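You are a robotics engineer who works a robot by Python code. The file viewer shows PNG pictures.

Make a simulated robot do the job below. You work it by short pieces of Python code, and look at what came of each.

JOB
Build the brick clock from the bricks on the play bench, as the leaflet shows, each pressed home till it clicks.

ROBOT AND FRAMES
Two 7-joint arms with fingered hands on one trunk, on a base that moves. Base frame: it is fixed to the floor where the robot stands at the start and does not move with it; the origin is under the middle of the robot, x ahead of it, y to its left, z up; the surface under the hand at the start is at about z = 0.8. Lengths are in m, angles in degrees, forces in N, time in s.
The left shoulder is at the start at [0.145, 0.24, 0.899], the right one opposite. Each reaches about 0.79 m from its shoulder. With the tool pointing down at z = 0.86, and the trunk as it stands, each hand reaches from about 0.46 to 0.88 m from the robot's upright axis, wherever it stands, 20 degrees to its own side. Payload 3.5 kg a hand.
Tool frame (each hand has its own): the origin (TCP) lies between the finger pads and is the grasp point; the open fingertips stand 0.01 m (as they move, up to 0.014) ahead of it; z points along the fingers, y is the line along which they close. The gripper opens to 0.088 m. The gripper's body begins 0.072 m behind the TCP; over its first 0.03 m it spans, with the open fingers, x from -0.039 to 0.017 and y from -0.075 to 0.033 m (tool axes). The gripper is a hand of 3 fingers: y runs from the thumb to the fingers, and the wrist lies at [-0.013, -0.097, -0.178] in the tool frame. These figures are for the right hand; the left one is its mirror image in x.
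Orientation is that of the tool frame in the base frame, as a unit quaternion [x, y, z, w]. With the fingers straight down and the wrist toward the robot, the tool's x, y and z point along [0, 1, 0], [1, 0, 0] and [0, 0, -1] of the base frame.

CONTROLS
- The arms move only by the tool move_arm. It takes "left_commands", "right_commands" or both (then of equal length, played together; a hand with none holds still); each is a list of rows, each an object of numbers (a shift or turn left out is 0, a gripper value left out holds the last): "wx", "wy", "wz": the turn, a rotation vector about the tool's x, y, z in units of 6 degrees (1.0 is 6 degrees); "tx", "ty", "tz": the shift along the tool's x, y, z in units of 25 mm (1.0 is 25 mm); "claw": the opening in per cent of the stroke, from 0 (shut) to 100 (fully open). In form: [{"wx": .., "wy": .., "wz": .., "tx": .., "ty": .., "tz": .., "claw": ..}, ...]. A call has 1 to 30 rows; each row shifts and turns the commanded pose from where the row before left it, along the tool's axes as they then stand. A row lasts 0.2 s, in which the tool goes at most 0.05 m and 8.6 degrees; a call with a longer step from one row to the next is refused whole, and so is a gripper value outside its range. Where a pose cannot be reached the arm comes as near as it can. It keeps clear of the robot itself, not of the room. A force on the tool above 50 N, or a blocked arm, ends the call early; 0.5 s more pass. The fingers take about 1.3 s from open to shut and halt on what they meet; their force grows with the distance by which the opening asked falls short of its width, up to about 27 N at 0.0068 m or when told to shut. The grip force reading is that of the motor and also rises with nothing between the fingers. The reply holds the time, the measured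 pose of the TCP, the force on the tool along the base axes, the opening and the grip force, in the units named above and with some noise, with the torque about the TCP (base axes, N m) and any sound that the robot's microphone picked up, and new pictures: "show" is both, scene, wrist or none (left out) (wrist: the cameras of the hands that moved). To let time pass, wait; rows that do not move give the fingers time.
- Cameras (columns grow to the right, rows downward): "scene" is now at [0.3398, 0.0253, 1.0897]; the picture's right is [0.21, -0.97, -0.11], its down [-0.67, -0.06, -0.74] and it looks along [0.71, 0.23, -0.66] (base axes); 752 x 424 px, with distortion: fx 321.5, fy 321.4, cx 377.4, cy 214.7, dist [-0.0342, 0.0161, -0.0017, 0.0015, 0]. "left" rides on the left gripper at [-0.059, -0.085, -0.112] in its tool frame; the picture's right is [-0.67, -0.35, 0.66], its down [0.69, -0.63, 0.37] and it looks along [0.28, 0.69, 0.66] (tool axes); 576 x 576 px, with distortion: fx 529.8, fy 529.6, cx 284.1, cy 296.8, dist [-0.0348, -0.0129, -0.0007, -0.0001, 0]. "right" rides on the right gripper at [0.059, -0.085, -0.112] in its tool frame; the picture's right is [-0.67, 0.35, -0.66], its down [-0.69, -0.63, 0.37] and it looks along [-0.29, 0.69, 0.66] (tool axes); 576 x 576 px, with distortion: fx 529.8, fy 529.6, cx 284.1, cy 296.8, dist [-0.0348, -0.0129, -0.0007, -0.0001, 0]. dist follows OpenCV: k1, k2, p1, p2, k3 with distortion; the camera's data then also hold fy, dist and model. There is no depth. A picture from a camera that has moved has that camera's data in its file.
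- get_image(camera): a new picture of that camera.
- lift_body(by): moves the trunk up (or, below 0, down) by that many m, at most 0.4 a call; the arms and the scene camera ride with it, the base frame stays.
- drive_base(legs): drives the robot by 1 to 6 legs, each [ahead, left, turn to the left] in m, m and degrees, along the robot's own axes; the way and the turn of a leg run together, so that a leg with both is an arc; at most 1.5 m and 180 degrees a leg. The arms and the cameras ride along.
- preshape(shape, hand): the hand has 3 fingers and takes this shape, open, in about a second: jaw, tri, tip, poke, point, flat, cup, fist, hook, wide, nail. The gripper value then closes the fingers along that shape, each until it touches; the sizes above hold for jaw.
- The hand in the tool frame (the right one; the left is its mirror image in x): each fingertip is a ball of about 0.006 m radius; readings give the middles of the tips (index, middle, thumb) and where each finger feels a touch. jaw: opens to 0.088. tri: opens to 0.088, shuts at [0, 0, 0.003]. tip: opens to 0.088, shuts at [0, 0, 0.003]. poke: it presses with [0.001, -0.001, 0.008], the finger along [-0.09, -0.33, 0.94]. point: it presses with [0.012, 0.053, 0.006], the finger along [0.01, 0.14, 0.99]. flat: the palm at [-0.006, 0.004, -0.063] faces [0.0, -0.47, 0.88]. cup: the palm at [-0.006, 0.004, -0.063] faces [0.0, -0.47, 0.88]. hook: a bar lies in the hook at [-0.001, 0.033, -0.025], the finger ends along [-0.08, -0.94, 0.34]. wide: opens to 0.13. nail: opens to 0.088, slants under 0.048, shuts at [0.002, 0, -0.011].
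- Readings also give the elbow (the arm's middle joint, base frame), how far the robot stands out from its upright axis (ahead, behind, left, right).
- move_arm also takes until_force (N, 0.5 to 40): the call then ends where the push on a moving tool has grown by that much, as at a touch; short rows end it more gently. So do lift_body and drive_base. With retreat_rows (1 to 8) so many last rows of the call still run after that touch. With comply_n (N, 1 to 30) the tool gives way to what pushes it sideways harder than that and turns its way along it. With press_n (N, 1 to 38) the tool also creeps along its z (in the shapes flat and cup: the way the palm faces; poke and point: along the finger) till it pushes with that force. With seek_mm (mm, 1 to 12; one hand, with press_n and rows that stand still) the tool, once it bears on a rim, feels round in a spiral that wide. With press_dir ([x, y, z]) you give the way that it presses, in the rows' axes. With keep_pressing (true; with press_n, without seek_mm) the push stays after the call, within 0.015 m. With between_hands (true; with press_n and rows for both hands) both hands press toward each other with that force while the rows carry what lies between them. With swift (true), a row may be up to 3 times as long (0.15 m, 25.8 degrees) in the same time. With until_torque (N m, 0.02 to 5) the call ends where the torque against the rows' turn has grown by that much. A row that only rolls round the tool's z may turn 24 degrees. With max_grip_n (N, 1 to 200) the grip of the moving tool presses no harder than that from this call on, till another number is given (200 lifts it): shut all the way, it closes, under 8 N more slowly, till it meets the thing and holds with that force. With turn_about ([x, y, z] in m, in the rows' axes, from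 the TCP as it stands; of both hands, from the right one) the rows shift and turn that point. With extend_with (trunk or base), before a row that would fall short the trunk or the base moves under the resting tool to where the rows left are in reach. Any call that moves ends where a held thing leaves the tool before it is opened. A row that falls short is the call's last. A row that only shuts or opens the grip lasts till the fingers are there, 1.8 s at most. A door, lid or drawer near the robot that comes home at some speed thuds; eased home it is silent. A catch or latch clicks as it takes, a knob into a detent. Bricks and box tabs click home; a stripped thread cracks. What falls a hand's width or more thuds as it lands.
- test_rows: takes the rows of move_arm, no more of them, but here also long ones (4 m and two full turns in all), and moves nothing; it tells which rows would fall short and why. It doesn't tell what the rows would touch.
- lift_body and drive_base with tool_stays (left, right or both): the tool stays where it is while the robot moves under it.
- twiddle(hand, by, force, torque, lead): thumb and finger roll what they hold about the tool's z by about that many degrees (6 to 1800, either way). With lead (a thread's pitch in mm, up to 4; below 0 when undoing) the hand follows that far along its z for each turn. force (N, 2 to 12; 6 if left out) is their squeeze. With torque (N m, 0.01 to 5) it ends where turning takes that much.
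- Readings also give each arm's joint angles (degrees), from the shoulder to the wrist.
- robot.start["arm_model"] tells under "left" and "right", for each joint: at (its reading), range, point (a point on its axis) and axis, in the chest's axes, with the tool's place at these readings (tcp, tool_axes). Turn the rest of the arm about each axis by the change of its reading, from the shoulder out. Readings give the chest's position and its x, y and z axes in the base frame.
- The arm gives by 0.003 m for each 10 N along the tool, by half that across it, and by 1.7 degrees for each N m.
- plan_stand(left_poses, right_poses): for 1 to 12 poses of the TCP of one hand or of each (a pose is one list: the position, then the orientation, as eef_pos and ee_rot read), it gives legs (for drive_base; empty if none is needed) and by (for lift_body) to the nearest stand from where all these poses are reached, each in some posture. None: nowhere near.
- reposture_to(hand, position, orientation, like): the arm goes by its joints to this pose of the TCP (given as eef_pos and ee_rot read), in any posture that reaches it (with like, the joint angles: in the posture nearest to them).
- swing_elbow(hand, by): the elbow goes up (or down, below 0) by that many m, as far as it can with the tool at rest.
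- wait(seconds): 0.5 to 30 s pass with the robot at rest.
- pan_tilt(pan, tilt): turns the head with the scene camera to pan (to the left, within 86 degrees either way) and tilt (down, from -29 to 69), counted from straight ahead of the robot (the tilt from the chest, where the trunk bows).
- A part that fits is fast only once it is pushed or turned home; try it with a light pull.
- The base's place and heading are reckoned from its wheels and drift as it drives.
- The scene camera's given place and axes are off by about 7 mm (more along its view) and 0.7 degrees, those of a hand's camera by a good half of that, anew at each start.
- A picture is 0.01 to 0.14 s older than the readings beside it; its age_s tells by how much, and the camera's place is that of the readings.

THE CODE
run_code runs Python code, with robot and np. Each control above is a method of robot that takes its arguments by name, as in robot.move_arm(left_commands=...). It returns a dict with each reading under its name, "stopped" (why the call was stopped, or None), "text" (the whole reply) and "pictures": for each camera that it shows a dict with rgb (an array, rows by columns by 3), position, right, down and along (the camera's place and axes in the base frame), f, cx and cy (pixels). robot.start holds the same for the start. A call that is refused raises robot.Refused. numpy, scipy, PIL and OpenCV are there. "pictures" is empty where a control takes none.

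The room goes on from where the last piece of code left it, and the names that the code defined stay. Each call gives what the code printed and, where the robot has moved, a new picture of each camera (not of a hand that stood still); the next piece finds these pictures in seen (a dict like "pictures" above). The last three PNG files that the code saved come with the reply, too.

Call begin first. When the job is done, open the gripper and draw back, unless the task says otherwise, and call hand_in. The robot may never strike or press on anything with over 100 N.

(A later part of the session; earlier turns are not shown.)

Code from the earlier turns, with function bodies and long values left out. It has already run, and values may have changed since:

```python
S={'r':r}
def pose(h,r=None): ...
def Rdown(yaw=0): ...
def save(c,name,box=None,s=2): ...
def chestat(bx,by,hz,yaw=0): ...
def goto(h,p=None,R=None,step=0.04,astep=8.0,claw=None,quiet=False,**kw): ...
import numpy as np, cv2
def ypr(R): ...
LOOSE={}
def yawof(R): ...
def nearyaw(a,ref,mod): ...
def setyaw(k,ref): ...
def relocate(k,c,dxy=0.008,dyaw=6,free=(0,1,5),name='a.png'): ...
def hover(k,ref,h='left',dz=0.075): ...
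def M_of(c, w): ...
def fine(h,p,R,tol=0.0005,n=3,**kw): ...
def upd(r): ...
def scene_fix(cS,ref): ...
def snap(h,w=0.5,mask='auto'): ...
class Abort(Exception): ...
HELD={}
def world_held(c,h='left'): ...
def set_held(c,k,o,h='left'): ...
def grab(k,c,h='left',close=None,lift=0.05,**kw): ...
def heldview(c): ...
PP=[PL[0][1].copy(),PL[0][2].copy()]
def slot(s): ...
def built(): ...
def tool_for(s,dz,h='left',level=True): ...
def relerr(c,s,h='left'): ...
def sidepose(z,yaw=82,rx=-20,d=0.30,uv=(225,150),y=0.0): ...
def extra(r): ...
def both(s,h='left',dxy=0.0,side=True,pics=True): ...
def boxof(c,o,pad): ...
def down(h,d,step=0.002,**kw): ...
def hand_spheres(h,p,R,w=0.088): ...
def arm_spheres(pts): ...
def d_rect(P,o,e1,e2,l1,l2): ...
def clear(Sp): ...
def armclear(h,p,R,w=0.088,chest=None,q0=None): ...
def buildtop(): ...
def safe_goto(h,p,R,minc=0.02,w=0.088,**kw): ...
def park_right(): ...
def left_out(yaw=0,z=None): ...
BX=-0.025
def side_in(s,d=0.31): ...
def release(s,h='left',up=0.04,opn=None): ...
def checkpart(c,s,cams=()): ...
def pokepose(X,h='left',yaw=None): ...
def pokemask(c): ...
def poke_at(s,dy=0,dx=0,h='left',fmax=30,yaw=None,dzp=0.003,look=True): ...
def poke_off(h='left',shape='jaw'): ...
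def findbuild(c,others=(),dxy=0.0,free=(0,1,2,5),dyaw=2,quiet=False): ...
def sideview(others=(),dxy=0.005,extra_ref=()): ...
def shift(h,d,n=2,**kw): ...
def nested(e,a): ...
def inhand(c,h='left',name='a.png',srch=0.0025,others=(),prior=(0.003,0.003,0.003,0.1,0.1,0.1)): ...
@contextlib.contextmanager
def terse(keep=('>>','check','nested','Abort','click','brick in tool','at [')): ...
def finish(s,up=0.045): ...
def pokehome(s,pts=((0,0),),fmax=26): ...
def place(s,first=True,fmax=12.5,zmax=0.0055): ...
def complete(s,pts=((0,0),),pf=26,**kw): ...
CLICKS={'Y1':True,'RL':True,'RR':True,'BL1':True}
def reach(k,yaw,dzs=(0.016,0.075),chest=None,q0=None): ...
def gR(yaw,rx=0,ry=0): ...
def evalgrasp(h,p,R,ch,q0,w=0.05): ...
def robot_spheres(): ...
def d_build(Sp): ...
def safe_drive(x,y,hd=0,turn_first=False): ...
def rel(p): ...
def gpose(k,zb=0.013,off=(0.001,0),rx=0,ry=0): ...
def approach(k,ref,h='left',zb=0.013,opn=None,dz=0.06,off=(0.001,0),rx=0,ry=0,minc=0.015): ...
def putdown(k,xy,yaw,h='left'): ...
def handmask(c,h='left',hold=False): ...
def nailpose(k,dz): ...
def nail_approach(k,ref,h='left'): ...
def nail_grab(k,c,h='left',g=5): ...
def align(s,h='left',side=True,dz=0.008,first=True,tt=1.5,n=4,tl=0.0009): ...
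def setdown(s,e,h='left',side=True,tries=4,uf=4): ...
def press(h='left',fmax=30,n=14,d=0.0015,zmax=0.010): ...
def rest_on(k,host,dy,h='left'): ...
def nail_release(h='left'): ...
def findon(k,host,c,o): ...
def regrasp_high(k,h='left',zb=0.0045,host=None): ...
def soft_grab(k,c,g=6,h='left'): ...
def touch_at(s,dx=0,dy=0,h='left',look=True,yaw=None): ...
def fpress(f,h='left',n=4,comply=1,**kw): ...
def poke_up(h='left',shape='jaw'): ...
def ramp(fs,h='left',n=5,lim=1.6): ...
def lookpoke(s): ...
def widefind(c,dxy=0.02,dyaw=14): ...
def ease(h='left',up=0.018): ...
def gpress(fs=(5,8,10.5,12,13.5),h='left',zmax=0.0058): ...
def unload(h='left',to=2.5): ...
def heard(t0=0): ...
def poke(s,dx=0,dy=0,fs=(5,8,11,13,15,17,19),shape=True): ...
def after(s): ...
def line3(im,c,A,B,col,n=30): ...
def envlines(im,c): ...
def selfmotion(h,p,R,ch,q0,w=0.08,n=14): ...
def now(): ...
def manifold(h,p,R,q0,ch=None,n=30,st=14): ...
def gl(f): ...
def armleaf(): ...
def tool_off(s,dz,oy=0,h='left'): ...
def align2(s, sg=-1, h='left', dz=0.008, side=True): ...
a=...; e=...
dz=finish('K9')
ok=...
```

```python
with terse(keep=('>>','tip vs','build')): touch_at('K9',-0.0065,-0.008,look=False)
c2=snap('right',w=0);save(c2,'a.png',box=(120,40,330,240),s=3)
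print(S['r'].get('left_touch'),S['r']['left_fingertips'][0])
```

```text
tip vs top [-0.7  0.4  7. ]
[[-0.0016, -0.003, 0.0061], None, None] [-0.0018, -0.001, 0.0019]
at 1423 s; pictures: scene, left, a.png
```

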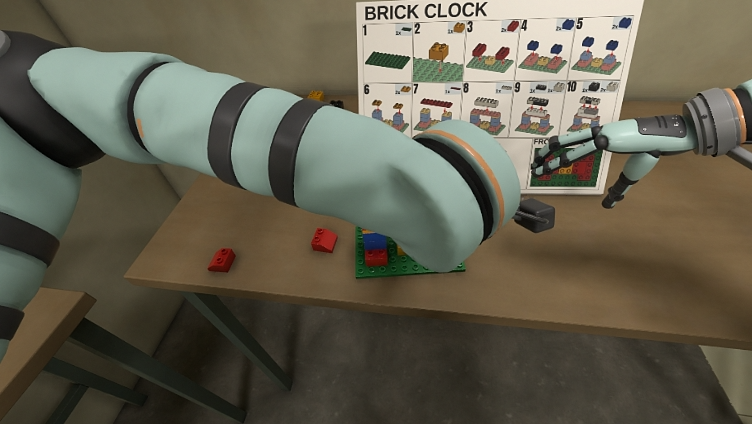

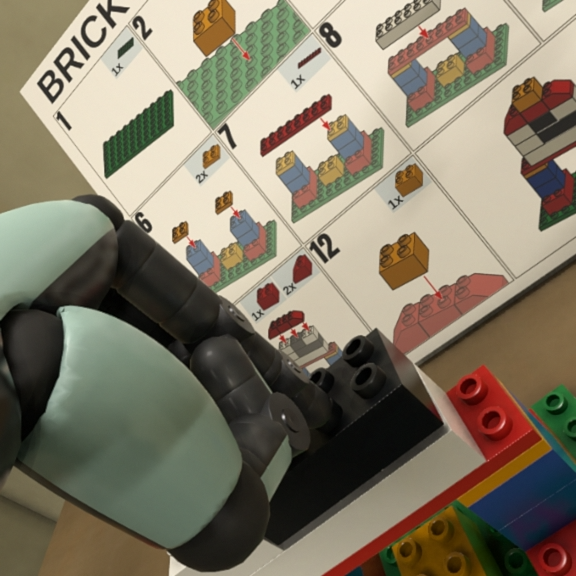

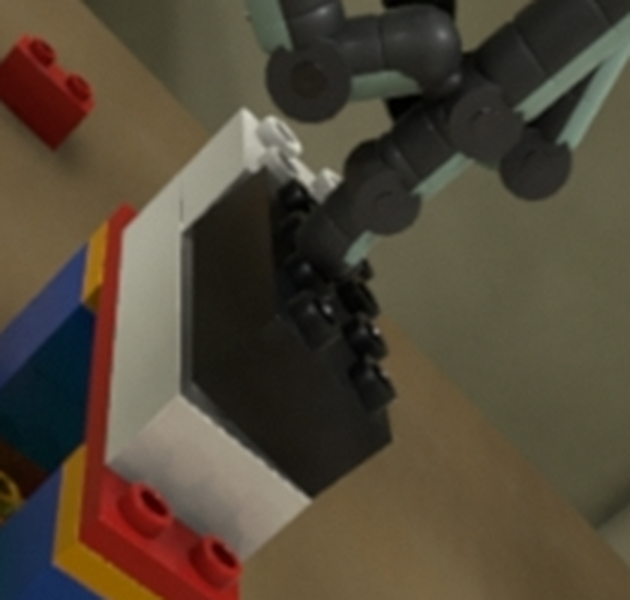

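```python
ok=ramp((5,8,11,13,15,17,19,21));print(ok)
if ok: CLICKS['K9']=True
with terse(keep=('>>','lift')): ease()
if ok: after('K9')
else: lookpoke('K9')
```

```text
fpress 5 t 1424.0 F [-1.4, 1.1, 5.9] [0.22, 0.13, 3.99] d [-0.5  0.8  0.5] rot [-0.1 -0.1 -0.1] tip [-0.0018, 0.0011, 0.0025]
  fpress 8 t 1425.1 F [-0.5, -0.9, 8.5] [-0.54, -0.9, 7.13] d [-1.  -1.9 -0.1] rot [-0.2 -0.2  0.1] tip [-0.0018, 0.0011, 0.0025]
  fpress 11 t 1426.5 F [-2.3, -1.0, 11.0] [-1.81, -0.51, 10.52] d [-0.4  0.1 -1.2] rot [ 0.1 -0.1  0. ] tip [-0.0002, 0.0018, 0.0031]
  fpress 11 t 1428.2 F [-1.6, -0.2, 10.7] [-1.91, -0.65, 10.34] d [-0.6 -0.1 -0.5] rot [0. 0. 0.] tip [-0.0009, 0.0031, 0.0039]
  fpress 13 t 1429.7 F [-1.0, -0.2, 12.3] [-1.21, -0.54, 12.71] d [-0.3 -0.1 -0.2] rot [0. 0. 0.] tip [-0.0009, 0.0031, 0.0039]
  fpress 15 t 1430.9 F [0.4, -0.6, 15.5] [-0.22, -0.22, 14.6] d [ 0.6  0.1 -1.1] rot [-0.1 -0.6 -0.2] tip [-0.0008, 0.0041, 0.0029]
  fpress 17 t 1432.1 F [-2.1, -0.9, 17.3] [-0.74, -0.35, 15.39] d [-1.2 -1.8 -0.4] rot [ 0.  -0.1  0.3] tip [-0.0014, 0.0029, 0.0027]
  fpress 19 t 1433.3 F [-1.9, -0.4, 19.3] [-1.89, -0.64, 18.09] d [-0.9  0.5  0. ] rot [ 0.  -0.6 -0.2] tip [-0.0014, 0.0029, 0.0027]
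  fpress 21 t 1434.8 F [-0.8, -1.3, 20.4] [-1.69, -0.29, 20.53] d [-1.9 -0.9 -0.3] rot [-0.1 -0.9  0.1] tip [-0.0021, 0.0039, 0.0045]
False
  lift [0.04, -0.03, 0.37] None
build [527.7  43.5 799.8] 12.48 moved [ 0.5 -0.3  1.3] fit 0.51 1032
side [-1.2 -2.8 -2.2] [0.22 0.07 0.01] 0.46 3361
check K9 dz 0.56 mm tilt [ 1. -0.] 0.43 912
at 1443 s; pictures: scene, left, b.png
```

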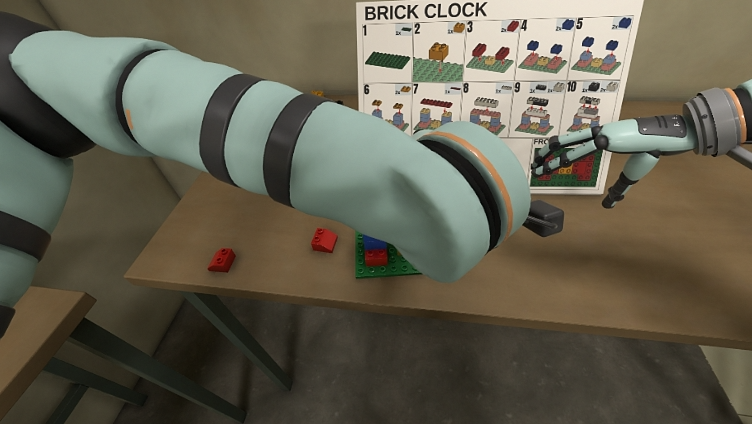

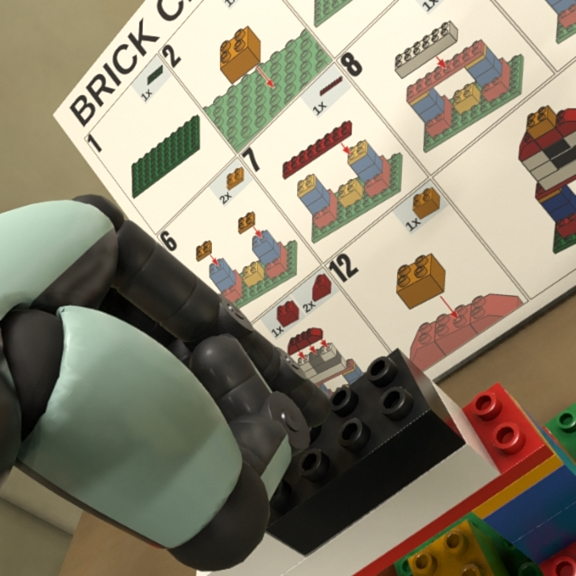

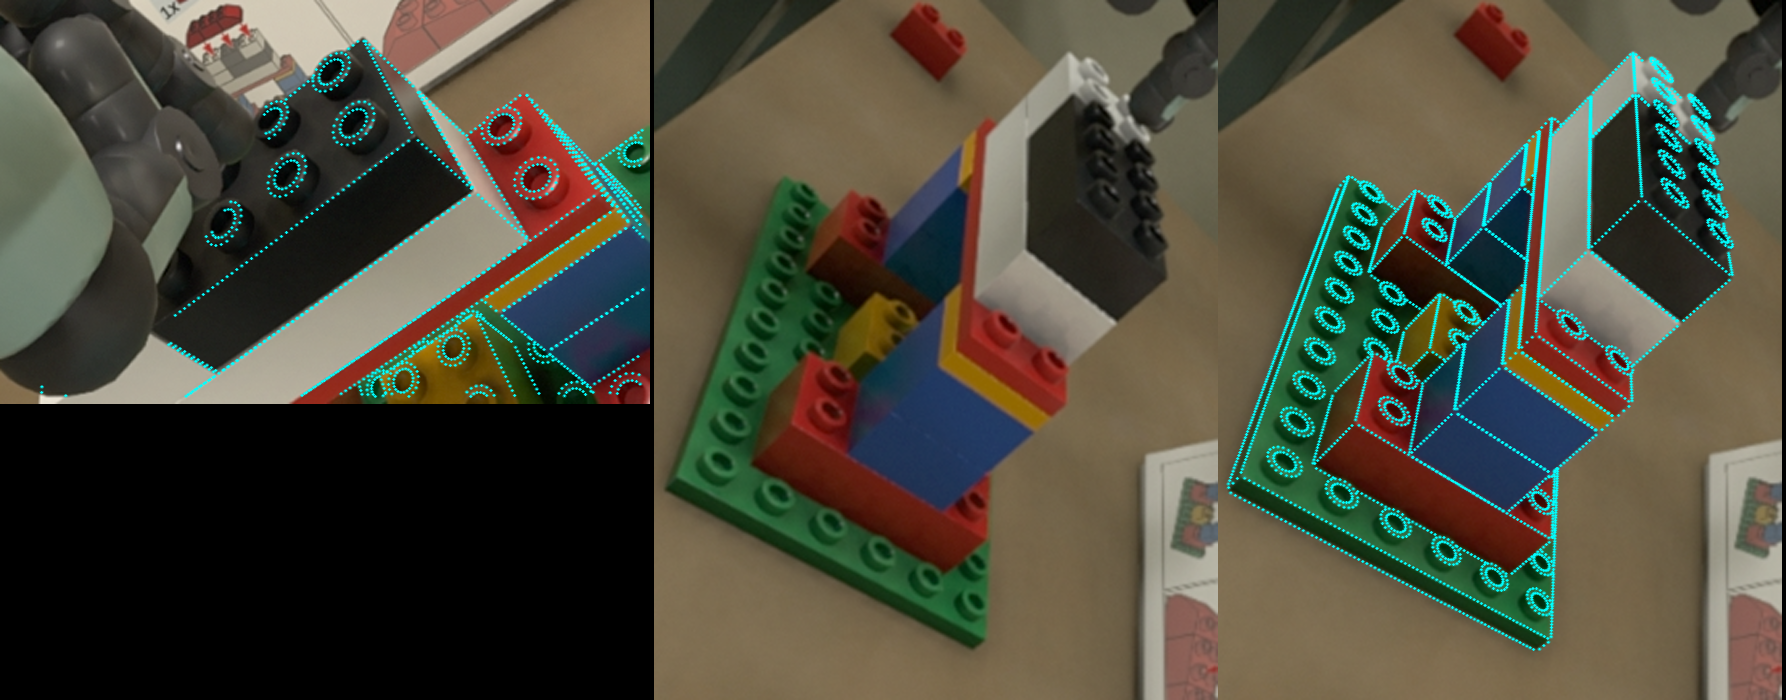

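```python
ok=poke('K9',-0.002,0.016,fs=(5,9,12,14,16,18,20))
if ok: after('K9')
else: lookpoke('K9')
```

```text
build [527.1  43.1 799.2] 12.61 moved [-0.7 -0.4 -0.6] fit 0.46 684
  tip vs top [ 0.   0.8 -0.6]
  fpress 5 t 1450.7 F [-2.3, -0.8, 4.8] [-0.28, -0.31, 4.38] d [-0.6 -1.   0.6] rot [-0.1 -0.1  0.1] tip [-0.002, 0.0017, 0.0025]
  fpress 9 t 1451.8 F [-1.1, 1.1, 9.6] [-1.08, -0.68, 7.74] d [-0.5  0.9 -0.2] rot [ 0.2 -0.4 -0.1] tip [-0.0022, 0.0017, 0.0021]
  fpress 12 t 1453.2 F [0.7, -0.1, 12.8] [-0.23, 0.4, 11.5] d [-0.5 -0.1 -0.5] rot [-0.1 -0.3  0.1] tip [-0.0007, 0.0018, 0.003]
  >> heard: click
  fpress 14 t 1454.7 F [0.4, 1.1, 14.7] [1.1, 1.16, 13.16] d [-0.1 -0.2 -0.5] rot [-0.  -0.3 -0.1] tip [-0.0019, 0.0006, 0.0039]
CLICK True
  lift [0.03, 0.15, 0.2] None
build [525.8  43.6 799.3] 12.67 moved [-1.2  0.5  0.1] fit 0.52 1911
side [-0.4 -2.8 -1.7] [ 0.08  0.16 -0.03] 0.46 3917
check K9 dz 0.11 mm tilt [ 0.1 -0. ] 0.45 1130
at 1465 s; pictures: scene, left, b.png
```

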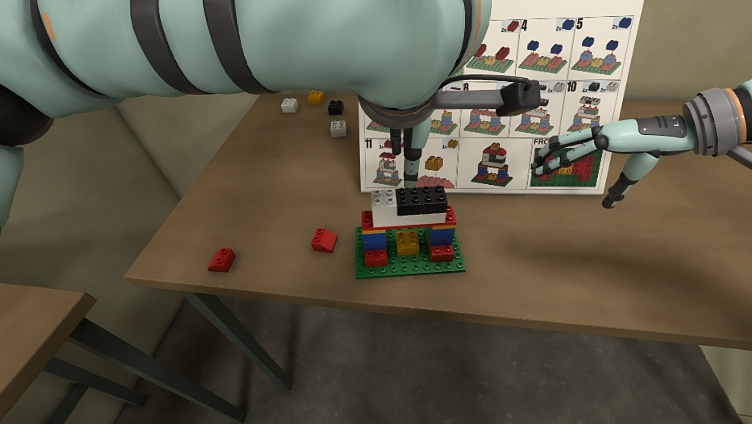

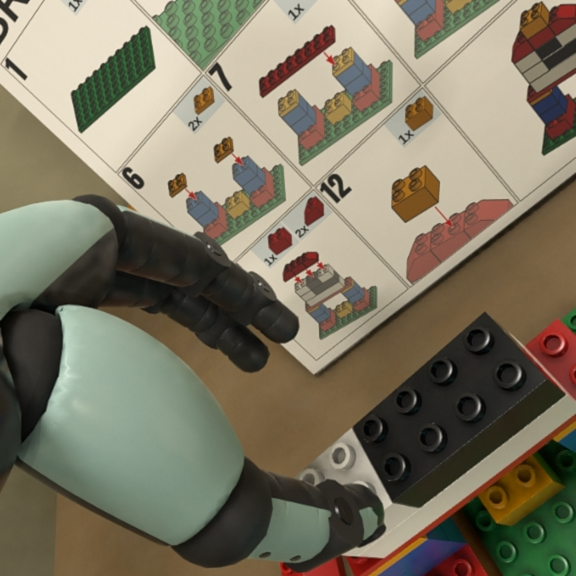

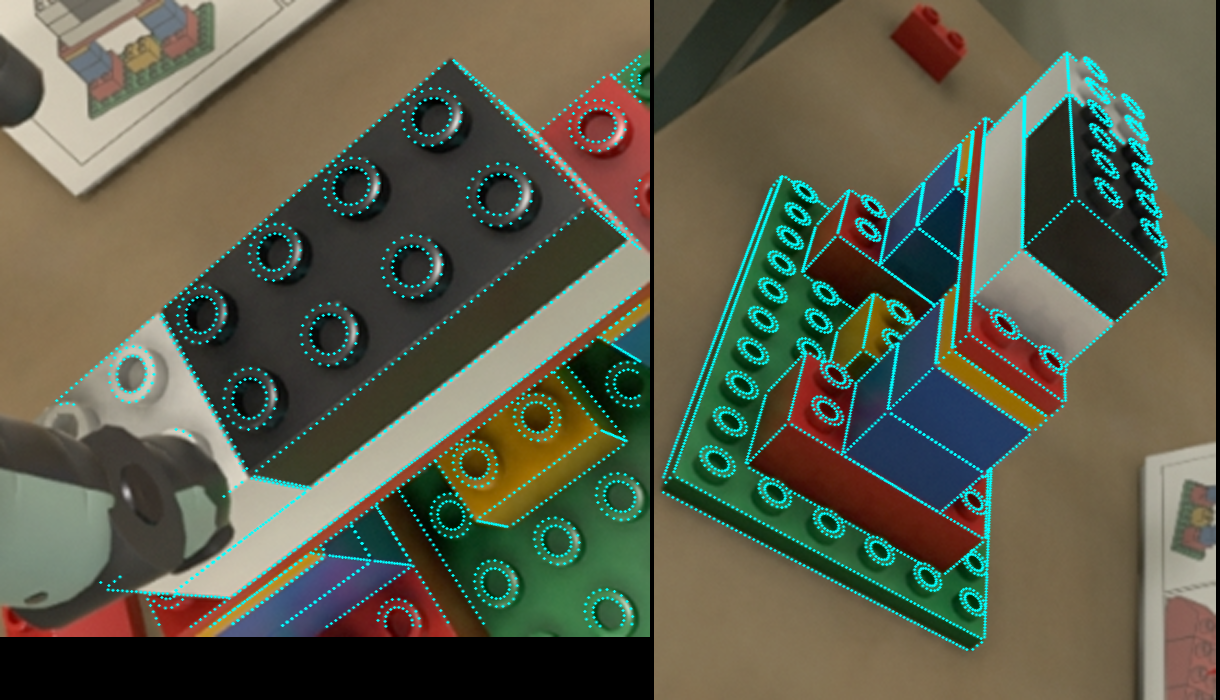

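```python
left_out(0);park_right()
for k in ('Wb','K2','Wc','R2','Yb'):
    for st in ((0.15,0.02,0),(0.16,0.09,-22)):
        for yw,ry in ((0,0),(-90,0),(-90,12),(-90,20)):
            a=nearyaw(ypr(LOOSE[k][2])[0],yw,90);R_=gR(a,0,ry);out=[]
            for dz in (0.015,0.07):
                o=evalgrasp('left',LOOSE[k][1]+[0,0,dz],R_,chestat(st[0],st[1],1.025,st[2]),[80,80,-50,70,130,-80,0])
                out.append(o)
            if all(o is not None for o in out):
                print(k,st,round(a),ry,'q',np.round(out[0][0]).astype(int).tolist(),'m',[round(o[1]) for o in out],{kk:round(float(min(o[2][kk] for o in out)),3) for kk in ('leaf','wall','prop')})
```

```text
Wb (0.15, 0.02, 0) 13 0 q [88, 59, -67, 89, 77, -85, 93] m [55, 54] {'leaf': -0.026, 'wall': 0.132, 'prop': 0.053}
Wb (0.15, 0.02, 0) -77 0 q [78, 42, -26, 52, 119, -104, -29] m [45, 41] {'leaf': 0.086, 'wall': 0.134, 'prop': 0.103}
Wb (0.15, 0.02, 0) -77 12 q [73, 50, -33, 69, 113, -86, -33] m [51, 47] {'leaf': 0.071, 'wall': 0.159, 'prop': 0.101}
Wb (0.15, 0.02, 0) -77 20 q [71, 55, -38, 78, 108, -74, -36] m [56, 52] {'leaf': 0.062, 'wall': 0.159, 'prop': 0.1}
Wb (0.16, 0.09, -22) 13 0 q [73, 89, -62, 113, 79, -87, 112] m [31, 31] {'leaf': -0.026, 'wall': 0.132, 'prop': 0.053}
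Wb (0.16, 0.09, -22) -77 0 q [45, 77, -19, 86, 128, -82, -22] m [36, 31] {'leaf': 0.086, 'wall': 0.134, 'prop': 0.103}
Wb (0.16, 0.09, -22) -77 12 q [44, 88, -28, 97, 120, -59, -29] m [44, 39] {'leaf': 0.071, 'wall': 0.159, 'prop': 0.101}
Wb (0.16, 0.09, -22) -77 20 q [46, 94, -36, 104, 111, -45, -30] m [40, 40] {'leaf': 0.062, 'wall': 0.159, 'prop': 0.1}
K2 (0.15, 0.02, 0) 4 0 q [90, 47, -62, 56, 80, -69, 56] m [54, 54] {'leaf': 0.05, 'wall': 0.043, 'prop': 0.093}
K2 (0.16, 0.09, -22) 4 0 q [74, 84, -61, 89, 80, -70, 80] m [55, 55] {'leaf': 0.05, 'wall': 0.043, 'prop': 0.093}
K2 (0.16, 0.09, -22) -86 0 q [69, 58, -10, 40, 122, -114, -38] m [38, 37] {'leaf': 0.152, 'wall': 0.031, 'prop': 0.159}
K2 (0.16, 0.09, -22) -86 12 q [57, 65, -13, 61, 121, -94, -44] m [43, 39] {'leaf': 0.148, 'wall': 0.068, 'prop': 0.155}
K2 (0.16, 0.09, -22) -86 20 q [51, 70, -15, 70, 118, -80, -49] m [46, 43] {'leaf': 0.139, 'wall': 0.075, 'prop': 0.153}
Wc (0.15, 0.02, 0) 5 0 q [86, 53, -55, 46, 86, -65, 35] m [44, 44] {'leaf': 0.138, 'wall': 0.039, 'prop': 0.206}
Wc (0.16, 0.09, -22) 5 0 q [63, 95, -57, 83, 88, -56, 59] m [52, 50] {'leaf': 0.138, 'wall': 0.039, 'prop': 0.206}
Wc (0.16, 0.09, -22) -85 12 q [57, 66, 1, 42, 121, -110, -55] m [40, 38] {'leaf': 0.223, 'wall': 0.064, 'prop': 0.261}
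Wc (0.16, 0.09, -22) -85 20 q [46, 69, 3, 55, 122, -97, -60] m [42, 39] {'leaf': 0.224, 'wall': 0.07, 'prop': 0.26}
R2 (0.15, 0.02, 0) 2 0 q [93, 41, -65, 60, 77, -74, 67] m [58, 59] {'leaf': -0.023, 'wall': 0.059, 'prop': 0.009}
R2 (0.15, 0.02, 0) -88 20 q [88, 30, -24, 33, 103, -88, -61] m [31, 33] {'leaf': 0.067, 'wall': 0.091, 'prop': 0.076}
R2 (0.16, 0.09, -22) 2 0 q [80, 75, -64, 91, 78, -79, 90] m [53, 52] {'leaf': -0.023, 'wall': 0.059, 'prop': 0.009}
R2 (0.16, 0.09, -22) -88 0 q [69, 55, -18, 52, 122, -106, -31] m [42, 37] {'leaf': 0.094, 'wall': 0.042, 'prop': 0.085}
R2 (0.16, 0.09, -22) -88 12 q [62, 63, -24, 69, 117, -86, -37] m [47, 43] {'leaf': 0.085, 'wall': 0.079, 'prop': 0.079}
R2 (0.16, 0.09, -22) -88 20 q [59, 68, -27, 78, 113, -73, -41] m [51, 47] {'leaf': 0.072, 'wall': 0.091, 'prop': 0.076}
Yb (0.16, 0.09, -22) -1 0 q [71, 82, -57, 71, 89, -60, 51] m [65, 62] {'leaf': 0.118, 'wall': -0.003, 'prop': 0.169}
Yb (0.16, 0.09, -22) -91 20 q [67, 60, -2, 34, 113, -103, -69] m [32, 34] {'leaf': 0.182, 'wall': 0.032, 'prop': 0.225}
at 1471 s; pictures: scene, right, left
```

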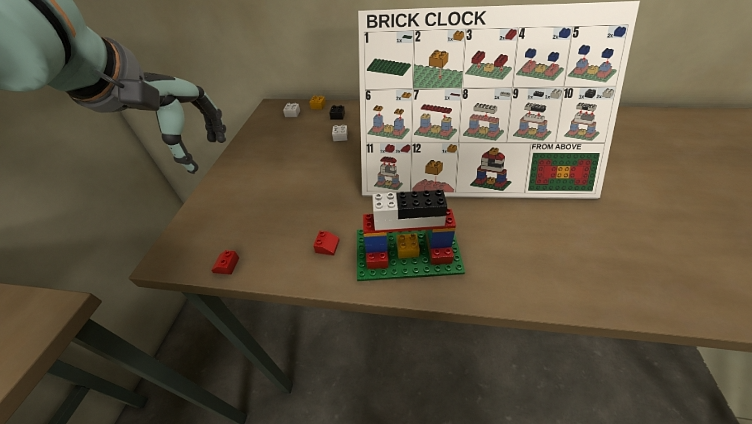

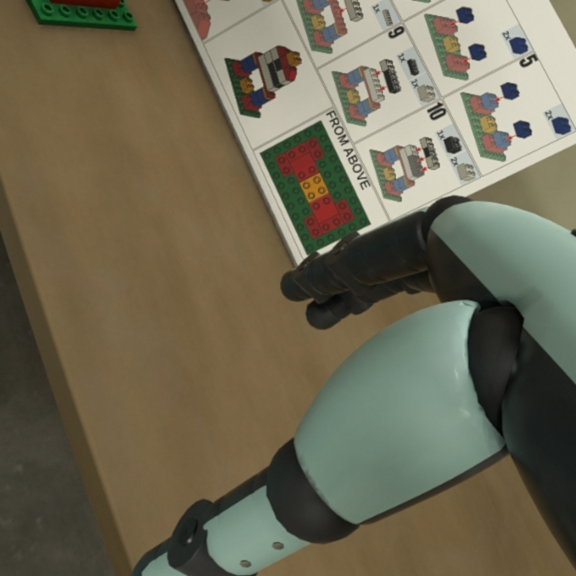

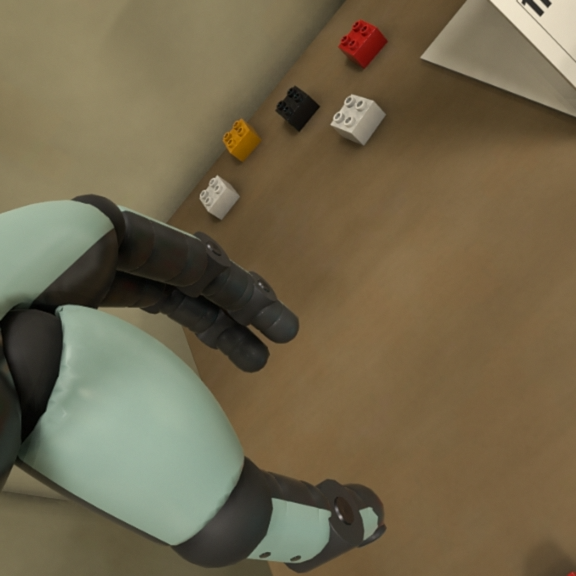

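```python
safe_drive(0.15,0.02,0)
r=safe_goto('left',[0.80,0.28,0.92],Rdown(-60),quiet=True);now()
with terse(): c=approach('Wb',-77,zb=0.012)
now()
c=grab('Wb',c)
r=safe_goto('left',[0.78,0.30,0.93],Rdown(-55),quiet=True,w=0.04)
left_out(10);now();safe_drive(BX,0,0)
```

```text
drive clearance {'leaf': 0.144, 'wall': 0.262, 'prop': 0.225, 'table': 0.171, 'build': 0.188}
base [0.1465, 0.0143, 0.5] None
tcp [0.799 0.278 0.921] q [ 87.  66. -46.  72. 131. -90.  -9.] elbow [0.493 0.455 1.027] chest z 1.0246 
  hand {'leaf': 0.087, 'wall': 0.171, 'prop': 0.152, 'table': 0.111} arm {'leaf': 0.161, 'wall': 0.201, 'prop': 0.25, 'table': 0.164} build 0.212
Wb at [0.8252 0.2339 0.7985] yaw -77.3 moved [-2.4 -1.3  0. ] sc 0.73 0.71 346
Wb at [0.8256 0.232  0.7985] yaw -77.4 moved [ 0.4 -1.9  0. ] sc 0.73 0.61 311
Wb at [0.8261 0.2339 0.7985] yaw -77.6 moved [0.5 1.9 0. ] sc 0.65 0.47 293
brick in tool [ 1.6 -2.5 14.8] tips [[-0.0047, 0.0302, 0.0038], [0.009, 0.0314, 0.0036], [0.0006, -0.0321, 0.0032]]
tcp [0.825 0.231 0.813] q [ 84.  48. -47.  53. 131. -92. -34.] elbow [0.532 0.389 0.975] chest z 1.0228 
  hand {'leaf': 0.106, 'wall': 0.136, 'prop': 0.098, 'table': 0.004} arm {'leaf': 0.123, 'wall': 0.146, 'prop': 0.2, 'table': 0.116} build 0.183
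left t 1483.7 p [0.8251 0.2311 0.8132] yaw -77.3 z [-0.002 -0.    -1.   ] F [0.5, -1.2, 0.3] open 0.0239 gf 26.3 stop None
[[-0.0027, 0.0191, 0.0036], [0.009, 0.02, 0.0035], [-0.0009, -0.0199, 0.0019]]
left t 1485.1 p [0.825  0.2309 0.8627] yaw -77.3 z [-0.002 -0.    -1.   ] F [0.4, -0.5, -0.3] open 0.0233 gf 20.7 stop None
in hand Wb [ 2.7 -0.8 13.7] ypr [ 1.9 -0.2  0.1] fit 0.62 231
[[-0.0034, 0.0195, 0.0034], [0.0101, 0.0191, 0.0032], [-0.0001, -0.019, 0.0026]]
tcp [0.682 0.32  0.979] q [ 98.  94. -57. 120. 108. -97.  92.] elbow [0.387 0.518 1.107] chest z 1.0242 
  hand {'leaf': 0.153, 'wall': 0.275, 'prop': 0.216, 'table': 0.17} arm {'leaf': 0.221, 'wall': 0.377, 'prop': 0.278, 'table': 0.221} build 0.199
drive clearance {'leaf': 0.153, 'wall': 0.268, 'prop': 0.216, 'table': 0.17, 'build': 0.188}
base [-0.0261, 0.0044, 0.6] None
at 1492 s; pictures: scene, right, left, a.png
```

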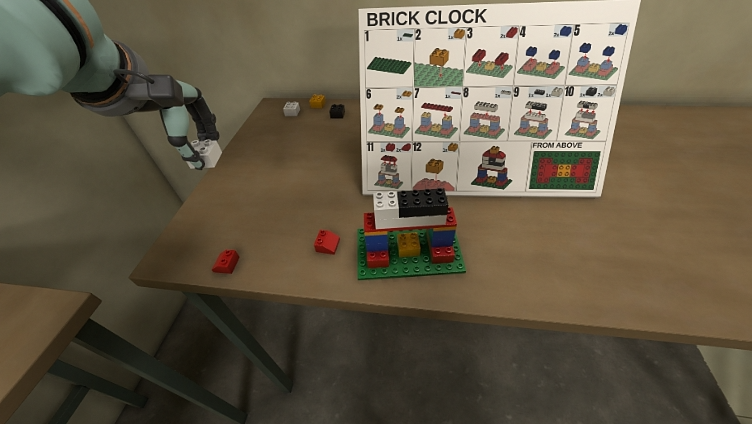

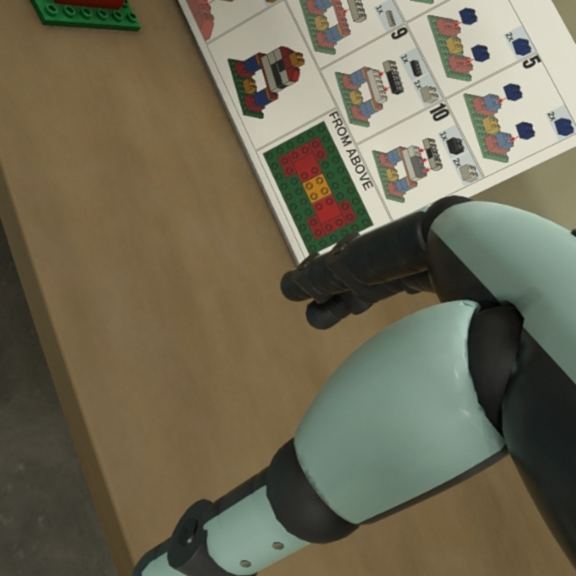

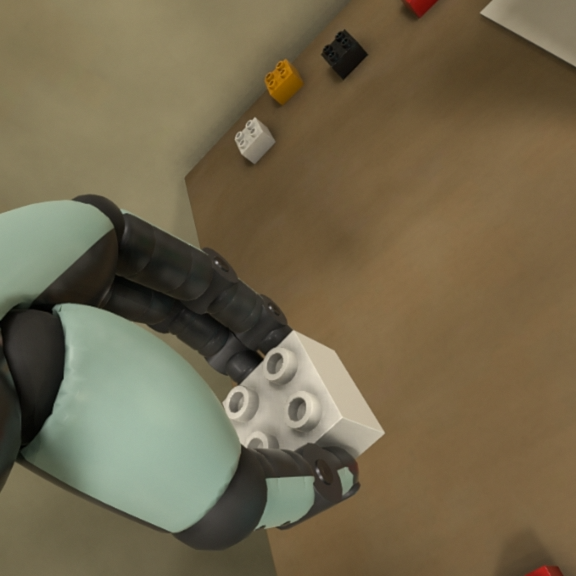

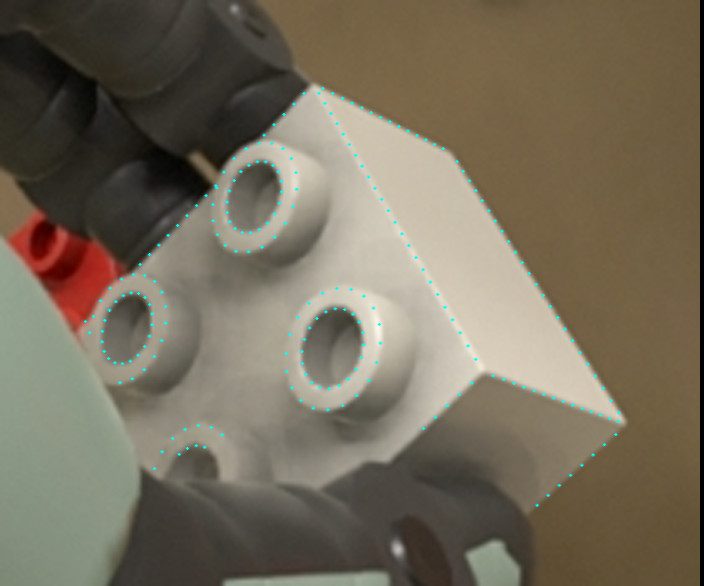

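```python
def gpress(fs=(5,8,10.5,12,13,13.5,14,14.5),h='left',zmax=0.0072):
    z0=pose(h)[0][2]
    for f in fs:
        r=fpress(f,h,n=4)
        if 'click' in r['text']: return True
        if 'pop' in r['text'] or r['stopped'] or z0-pose(h)[0][2]>zmax: return False
    return False
def put(s,sg=0,**kw):
    with terse(keep=('>>','build')):
        c,e,a=align2(s,sg) if sg else align(s)
    print('aligned',np.round(e*1000,1),np.round(a,1))
    with terse(): c,e,a=setdown(s,e,uf=3)
    print('set',np.round(e*1000,1),np.round(a,1),'in tool',np.round(HELD['left'][2]*1000,1))
    if not nested(e,a): raise Abort('not nested')
    t0=S['r']['clock'];ok=gpress(**kw);dz=finish(s);print('sounds',heard(t0));CLICKS[s]=any('click' in x[1] for x in heard(t0));return CLICKS[s],dz
ok,dz=put('W10L');print(ok,dz)
```

```text
build [526.2  43.2 798.6] 12.67 moved [ 0.3 -0.4 -0.7] fit 0.53 1658
build [525.   43.3 798.2] 12.62 moved [-1.2  0.  -0.4] fit 0.53 1717
aligned [0.2 0.  8.1] [-0.4 -0.1  0.5]
nested True
set [-0.2 -0.2  3.7] [-0.1 -0.2  0.1] in tool [ 1.1 -0.8 13. ]
  fpress 5 t 1506.8 F [0.3, -0.6, 4.2] [0.1, -0.24, 3.72] d [-0.2  0.5 -0.9] rot [0. 0. 0.] tip [-0.005, 0.0191, 0.0024]
  fpress 8 t 1507.8 F [-0.5, -0.2, 7.9] [0.03, -0.33, 6.41] d [ 0.  -0.1 -0.5] rot [-0.1 -0.2  0. ] tip [-0.0036, 0.0187, 0.0037]
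  fpress 10.5 t 1509.0 F [-0.4, -0.2, 10.6] [0.26, -0.43, 9.23] d [-0.7 -0.9  0.3] rot [ 0.  -0.2  0. ] tip [-0.0036, 0.0187, 0.0037]
  fpress 12 t 1510.2 F [0.5, 1.3, 11.1] [0.41, 0.11, 10.91] d [ 0.2  1.4 -1.7] rot [-0.   0.2  0.2] tip [-0.0052, 0.0188, 0.0032]
  >> heard: click
  fpress 13 t 1511.2 F [1.2, -0.8, 12.7] [0.17, 0.24, 10.76] d [ 0.7 -1.4 -2.1] rot [ 0.  -0.2  0. ] tip [-0.0052, 0.0188, 0.0032]
build [526.1  43.8 799.2] 14.28 moved [-1.2 -0.4 -0.2] fit 0.52 1428
check W10L dz -0.07 mm tilt [ 0.8 -0. ] 0.58 600
sounds [(1511.2, 'heard: click')]
True -6.750292831914885e-05
at 1518 s; pictures: scene, right, left, a.png, b.png
```

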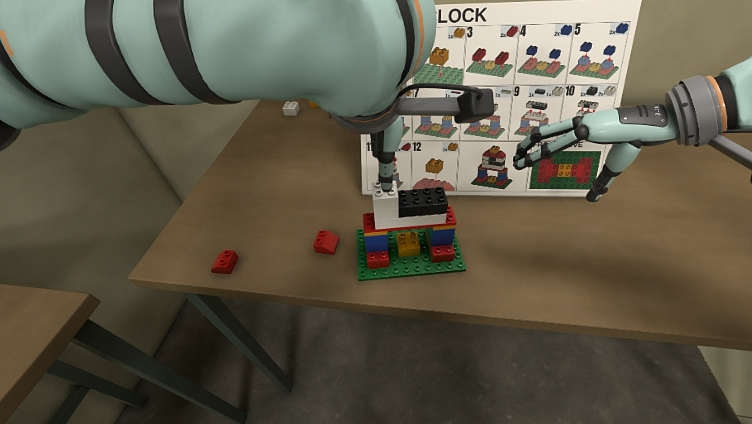

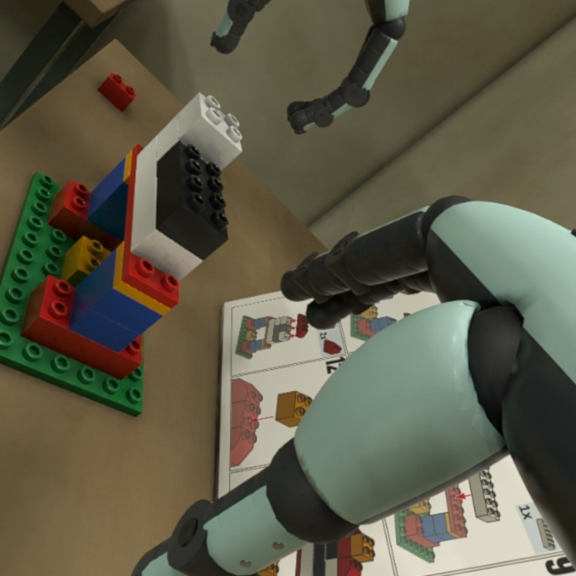

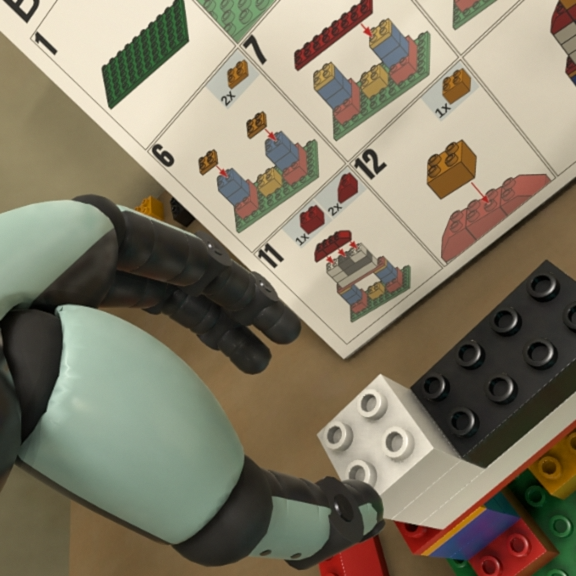

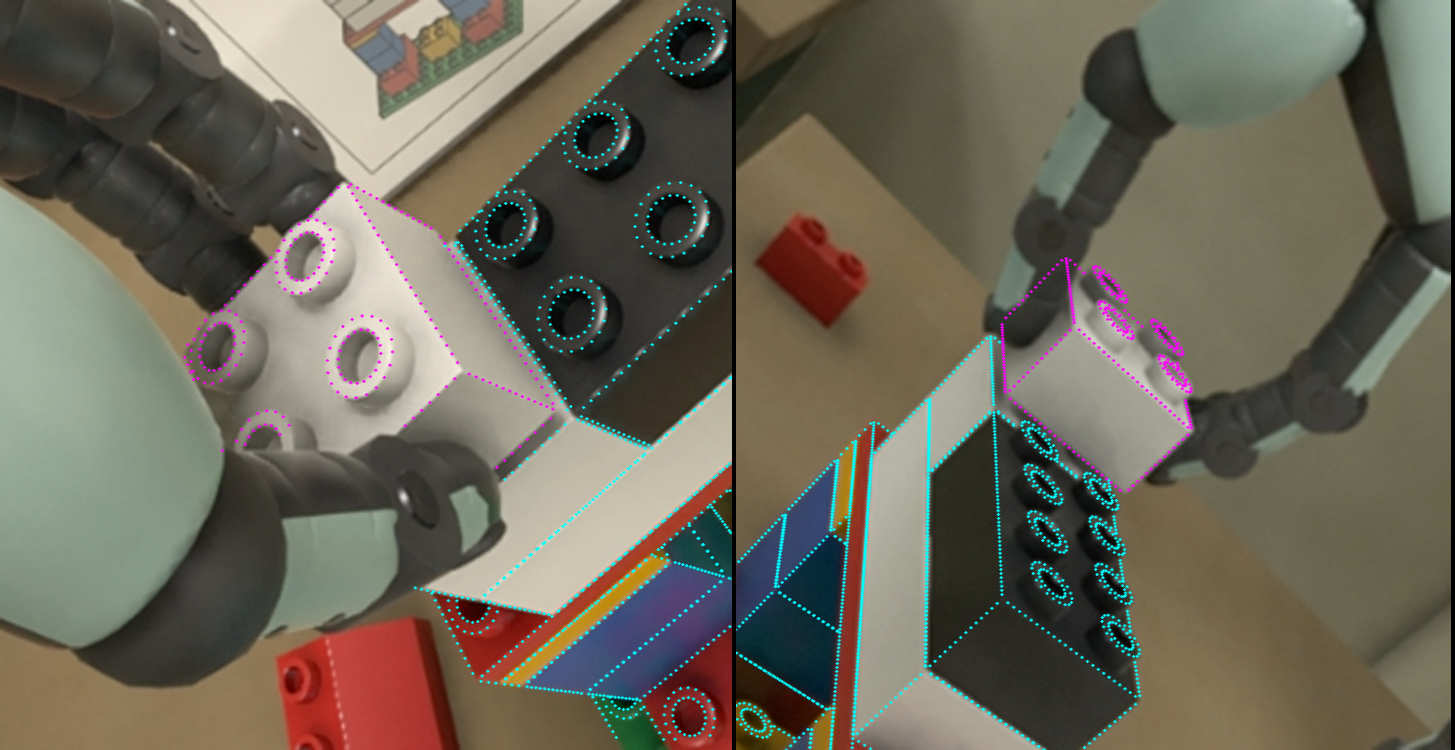

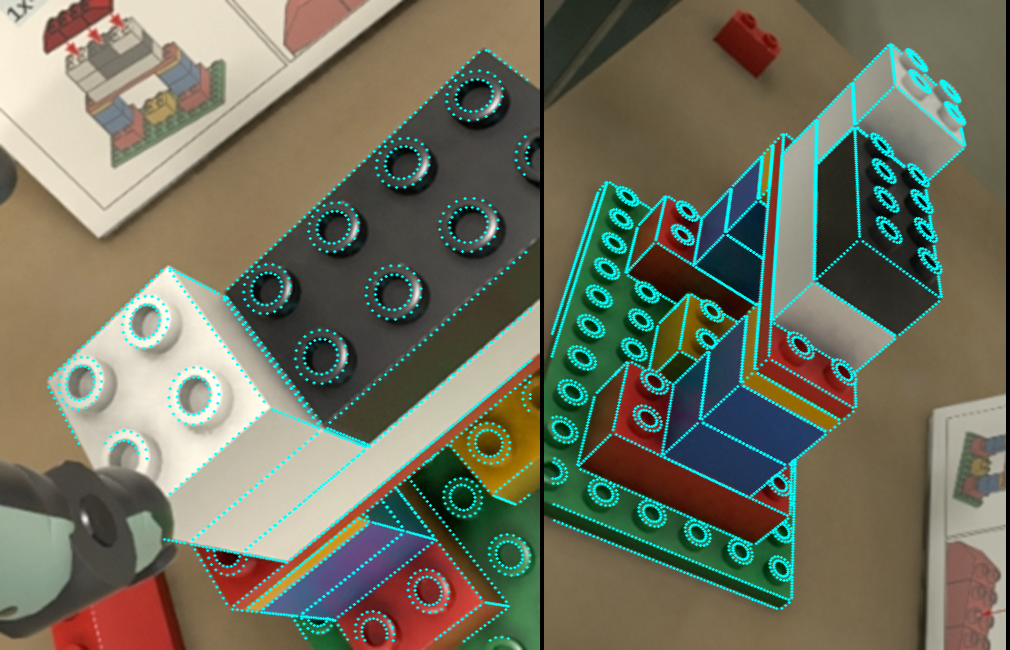

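```python
left_out(0);park_right();safe_drive(0.155,0.02,0)
r=safe_goto('left',[0.84,0.32,0.93],Rdown(2),quiet=True,w=0.05);now()
with terse(): c=approach('K2',4,zb=0.012,dz=0.055)
now()
c=grab('K2',c)
r=safe_goto('left',[0.84,0.33,0.93],Rdown(2),quiet=True,w=0.04)
left_out(10);now();safe_drive(BX,0,0)
```

```text
drive clearance {'leaf': 0.142, 'wall': 0.254, 'prop': 0.221, 'table': 0.189, 'build': 0.188}
base [0.1536, 0.0204, 0.4] None
tcp [0.844 0.32  0.928] q [ 93.  70. -57.  83.  95. -84.  62.] elbow [0.494 0.462 1.053] chest z 1.0236 
  hand {'leaf': 0.067, 'wall': 0.114, 'prop': 0.151, 'table': 0.119} arm {'leaf': 0.126, 'wall': 0.217, 'prop': 0.213, 'table': 0.173} build 0.2
K2 at [0.9141 0.2631 0.7985] yaw 4.2 moved [-1.6 -2.6  0. ] sc 0.59 0.63 346
K2 at [0.9138 0.2626 0.7985] yaw 4.3 moved [-0.4 -0.5  0. ] sc 0.57 0.64 308
K2 at [0.9131 0.2629 0.7985] yaw 4.4 moved [-0.7  0.3  0. ] sc 0.55 0.54 302
brick in tool [ 0.9 -0.7 16.4] tips [[-0.0048, 0.0313, 0.0034], [0.0085, 0.0309, 0.0035], [-0.0003, -0.0312, 0.0034]]
tcp [0.914 0.262 0.815] q [ 90.  49. -63.  60.  80. -71.  59.] elbow [0.55  0.38  0.997] chest z 1.0248 
  hand {'leaf': 0.067, 'wall': 0.045, 'prop': 0.09, 'table': 0.005} arm {'leaf': 0.067, 'wall': 0.146, 'prop': 0.14, 'table': 0.139} build 0.173
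left t 1537.3 p [0.9139 0.2622 0.8149] yaw 4.3 z [-0.003 -0.006 -1.   ] F [-0.1, -0.1, -0.3] open 0.0238 gf 26.0 stop None
[[-0.0051, 0.0189, 0.003], [0.01, 0.019, 0.0028], [-0.0003, -0.0195, 0.002]]
left t 1538.8 p [0.9136 0.2603 0.8643] yaw 4.3 z [-0.003 -0.006 -1.   ] F [0.5, 0.8, 0.2] open 0.0232 gf 20.6 stop None
in hand K2 [ 3.5 -0.8 15.7] ypr [0.1 0.3 0.5] fit 0.65 246
[[-0.0052, 0.0184, 0.0029], [0.0092, 0.0191, 0.0034], [-0.0006, -0.0196, 0.0018]]
tcp [0.692 0.324 0.998] q [100.  94. -57. 118. 110. -99.  90.] elbow [0.394 0.52  1.11 ] chest z 1.0222 
  hand {'leaf': 0.156, 'wall': 0.265, 'prop': 0.218, 'table': 0.189} arm {'leaf': 0.226, 'wall': 0.369, 'prop': 0.285, 'table': 0.212} build 0.202
drive clearance {'leaf': 0.155, 'wall': 0.258, 'prop': 0.218, 'table': 0.189, 'build': 0.186}
base [-0.0167, -0.0035, 0.3] None
at 1545 s; pictures: scene, right, left, a.png
```

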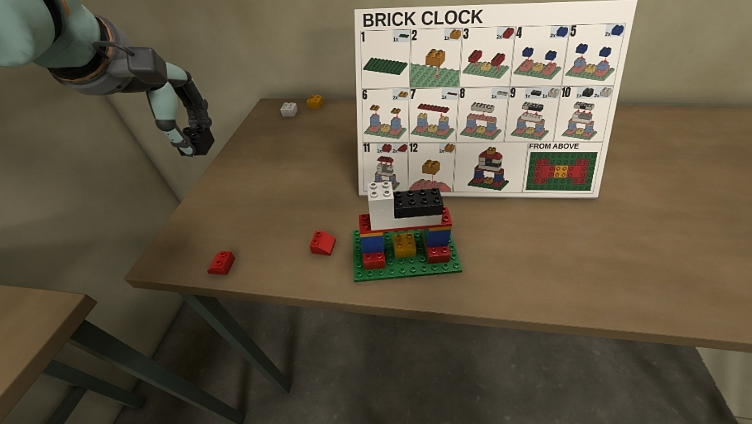

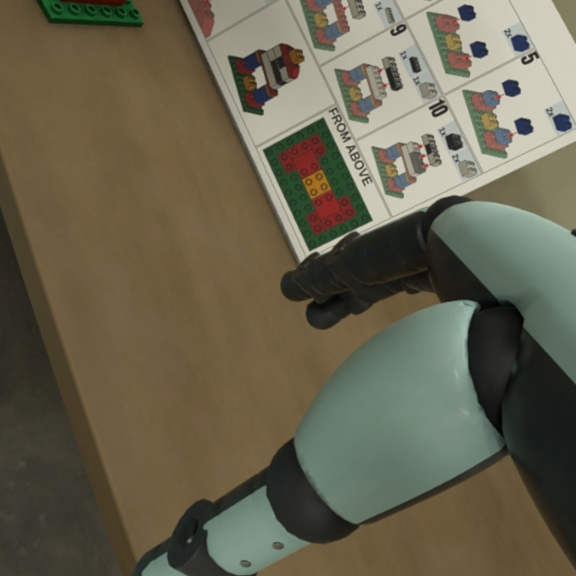

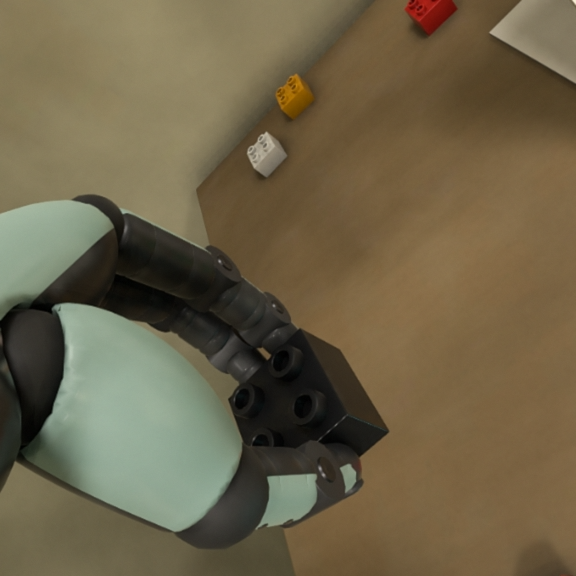

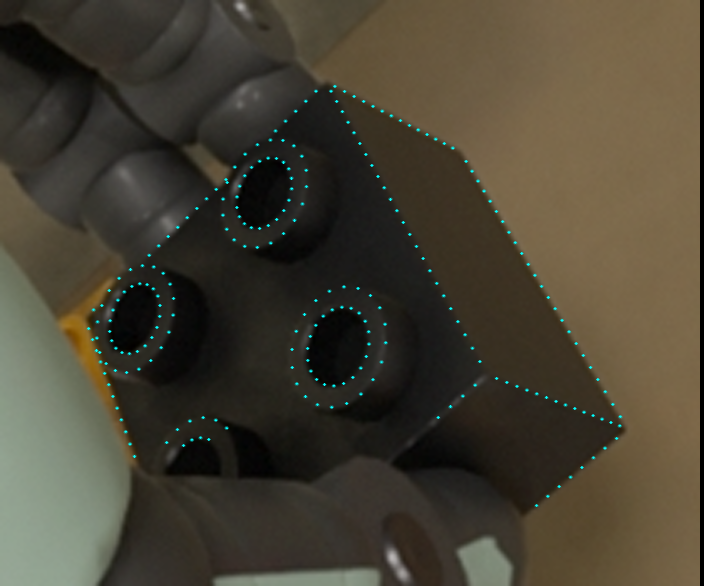

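```python
ok,dz=put('K10',sg=-1);print(ok,dz)
```

```text
build [525.5  44.7 798.6] 14.24 moved [-0.5  0.9 -0.6] fit 0.53 1913
build [525.6  44.5 798.6] 14.22 moved [ 0.  -0.1  0. ] fit 0.53 1889
build [526.1  43.4 799.2] 14.14 moved [ 0.5 -1.1  0.6] fit 0.56 2052
build [526.   42.3 798.6] 14.25 moved [-0.1 -1.1 -0.6] fit 0.52 1888
aligned [ 0.1 -0.1  7.7] [-1.1  0.5 -0.3]
nested True
set [ 0.1 -0.2  3.3] [ 0.1  0.2 -0. ] in tool [ 0.5 -2.1 12.5]
  fpress 5 t 1560.1 F [0.0, -0.3, 4.7] [0.39, -0.29, 3.69] d [ 0.   0.  -0.4] rot [0. 0. 0.] tip [-0.0057, 0.018, 0.0028]
  fpress 8 t 1561.1 F [0.0, -0.9, 9.2] [0.85, -0.07, 6.62] d [-0.9 -2.   1. ] rot [-0.1 -0.3 -0.2] tip [-0.0057, 0.018, 0.0028]
  fpress 10.5 t 1562.1 F [0.7, -0.4, 9.5] [0.76, 0.33, 8.78] d [-0.1 -0.1 -0.4] rot [0. 0. 0.] tip [-0.0057, 0.018, 0.0028]
  fpress 12 t 1563.3 F [1.2, 0.1, 9.3] [0.56, 0.01, 10.22] d [-1.6  1.  -1.3] rot [0. 0. 0.] tip [-0.0057, 0.018, 0.0028]
  >> heard: click
  fpress 13 t 1564.3 F [1.1, 1.5, 12.4] [0.59, 0.23, 10.22] d [ 1.6 -0.5 -2.4] rot [0.1 0.1 0.1] tip [-0.0057, 0.018, 0.0028]
build [525.3  44.1 800.5] 14.17 moved [-0.7 -0.5  1.1] fit 0.49 1623
check K10 dz 0.04 mm tilt [0.6 0.4] 0.45 584
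sounds [(1564.3, 'heard: click')]
True 4.378284832764118e-05
at 1571 s; pictures: scene, right, left, a.png, b.png
```

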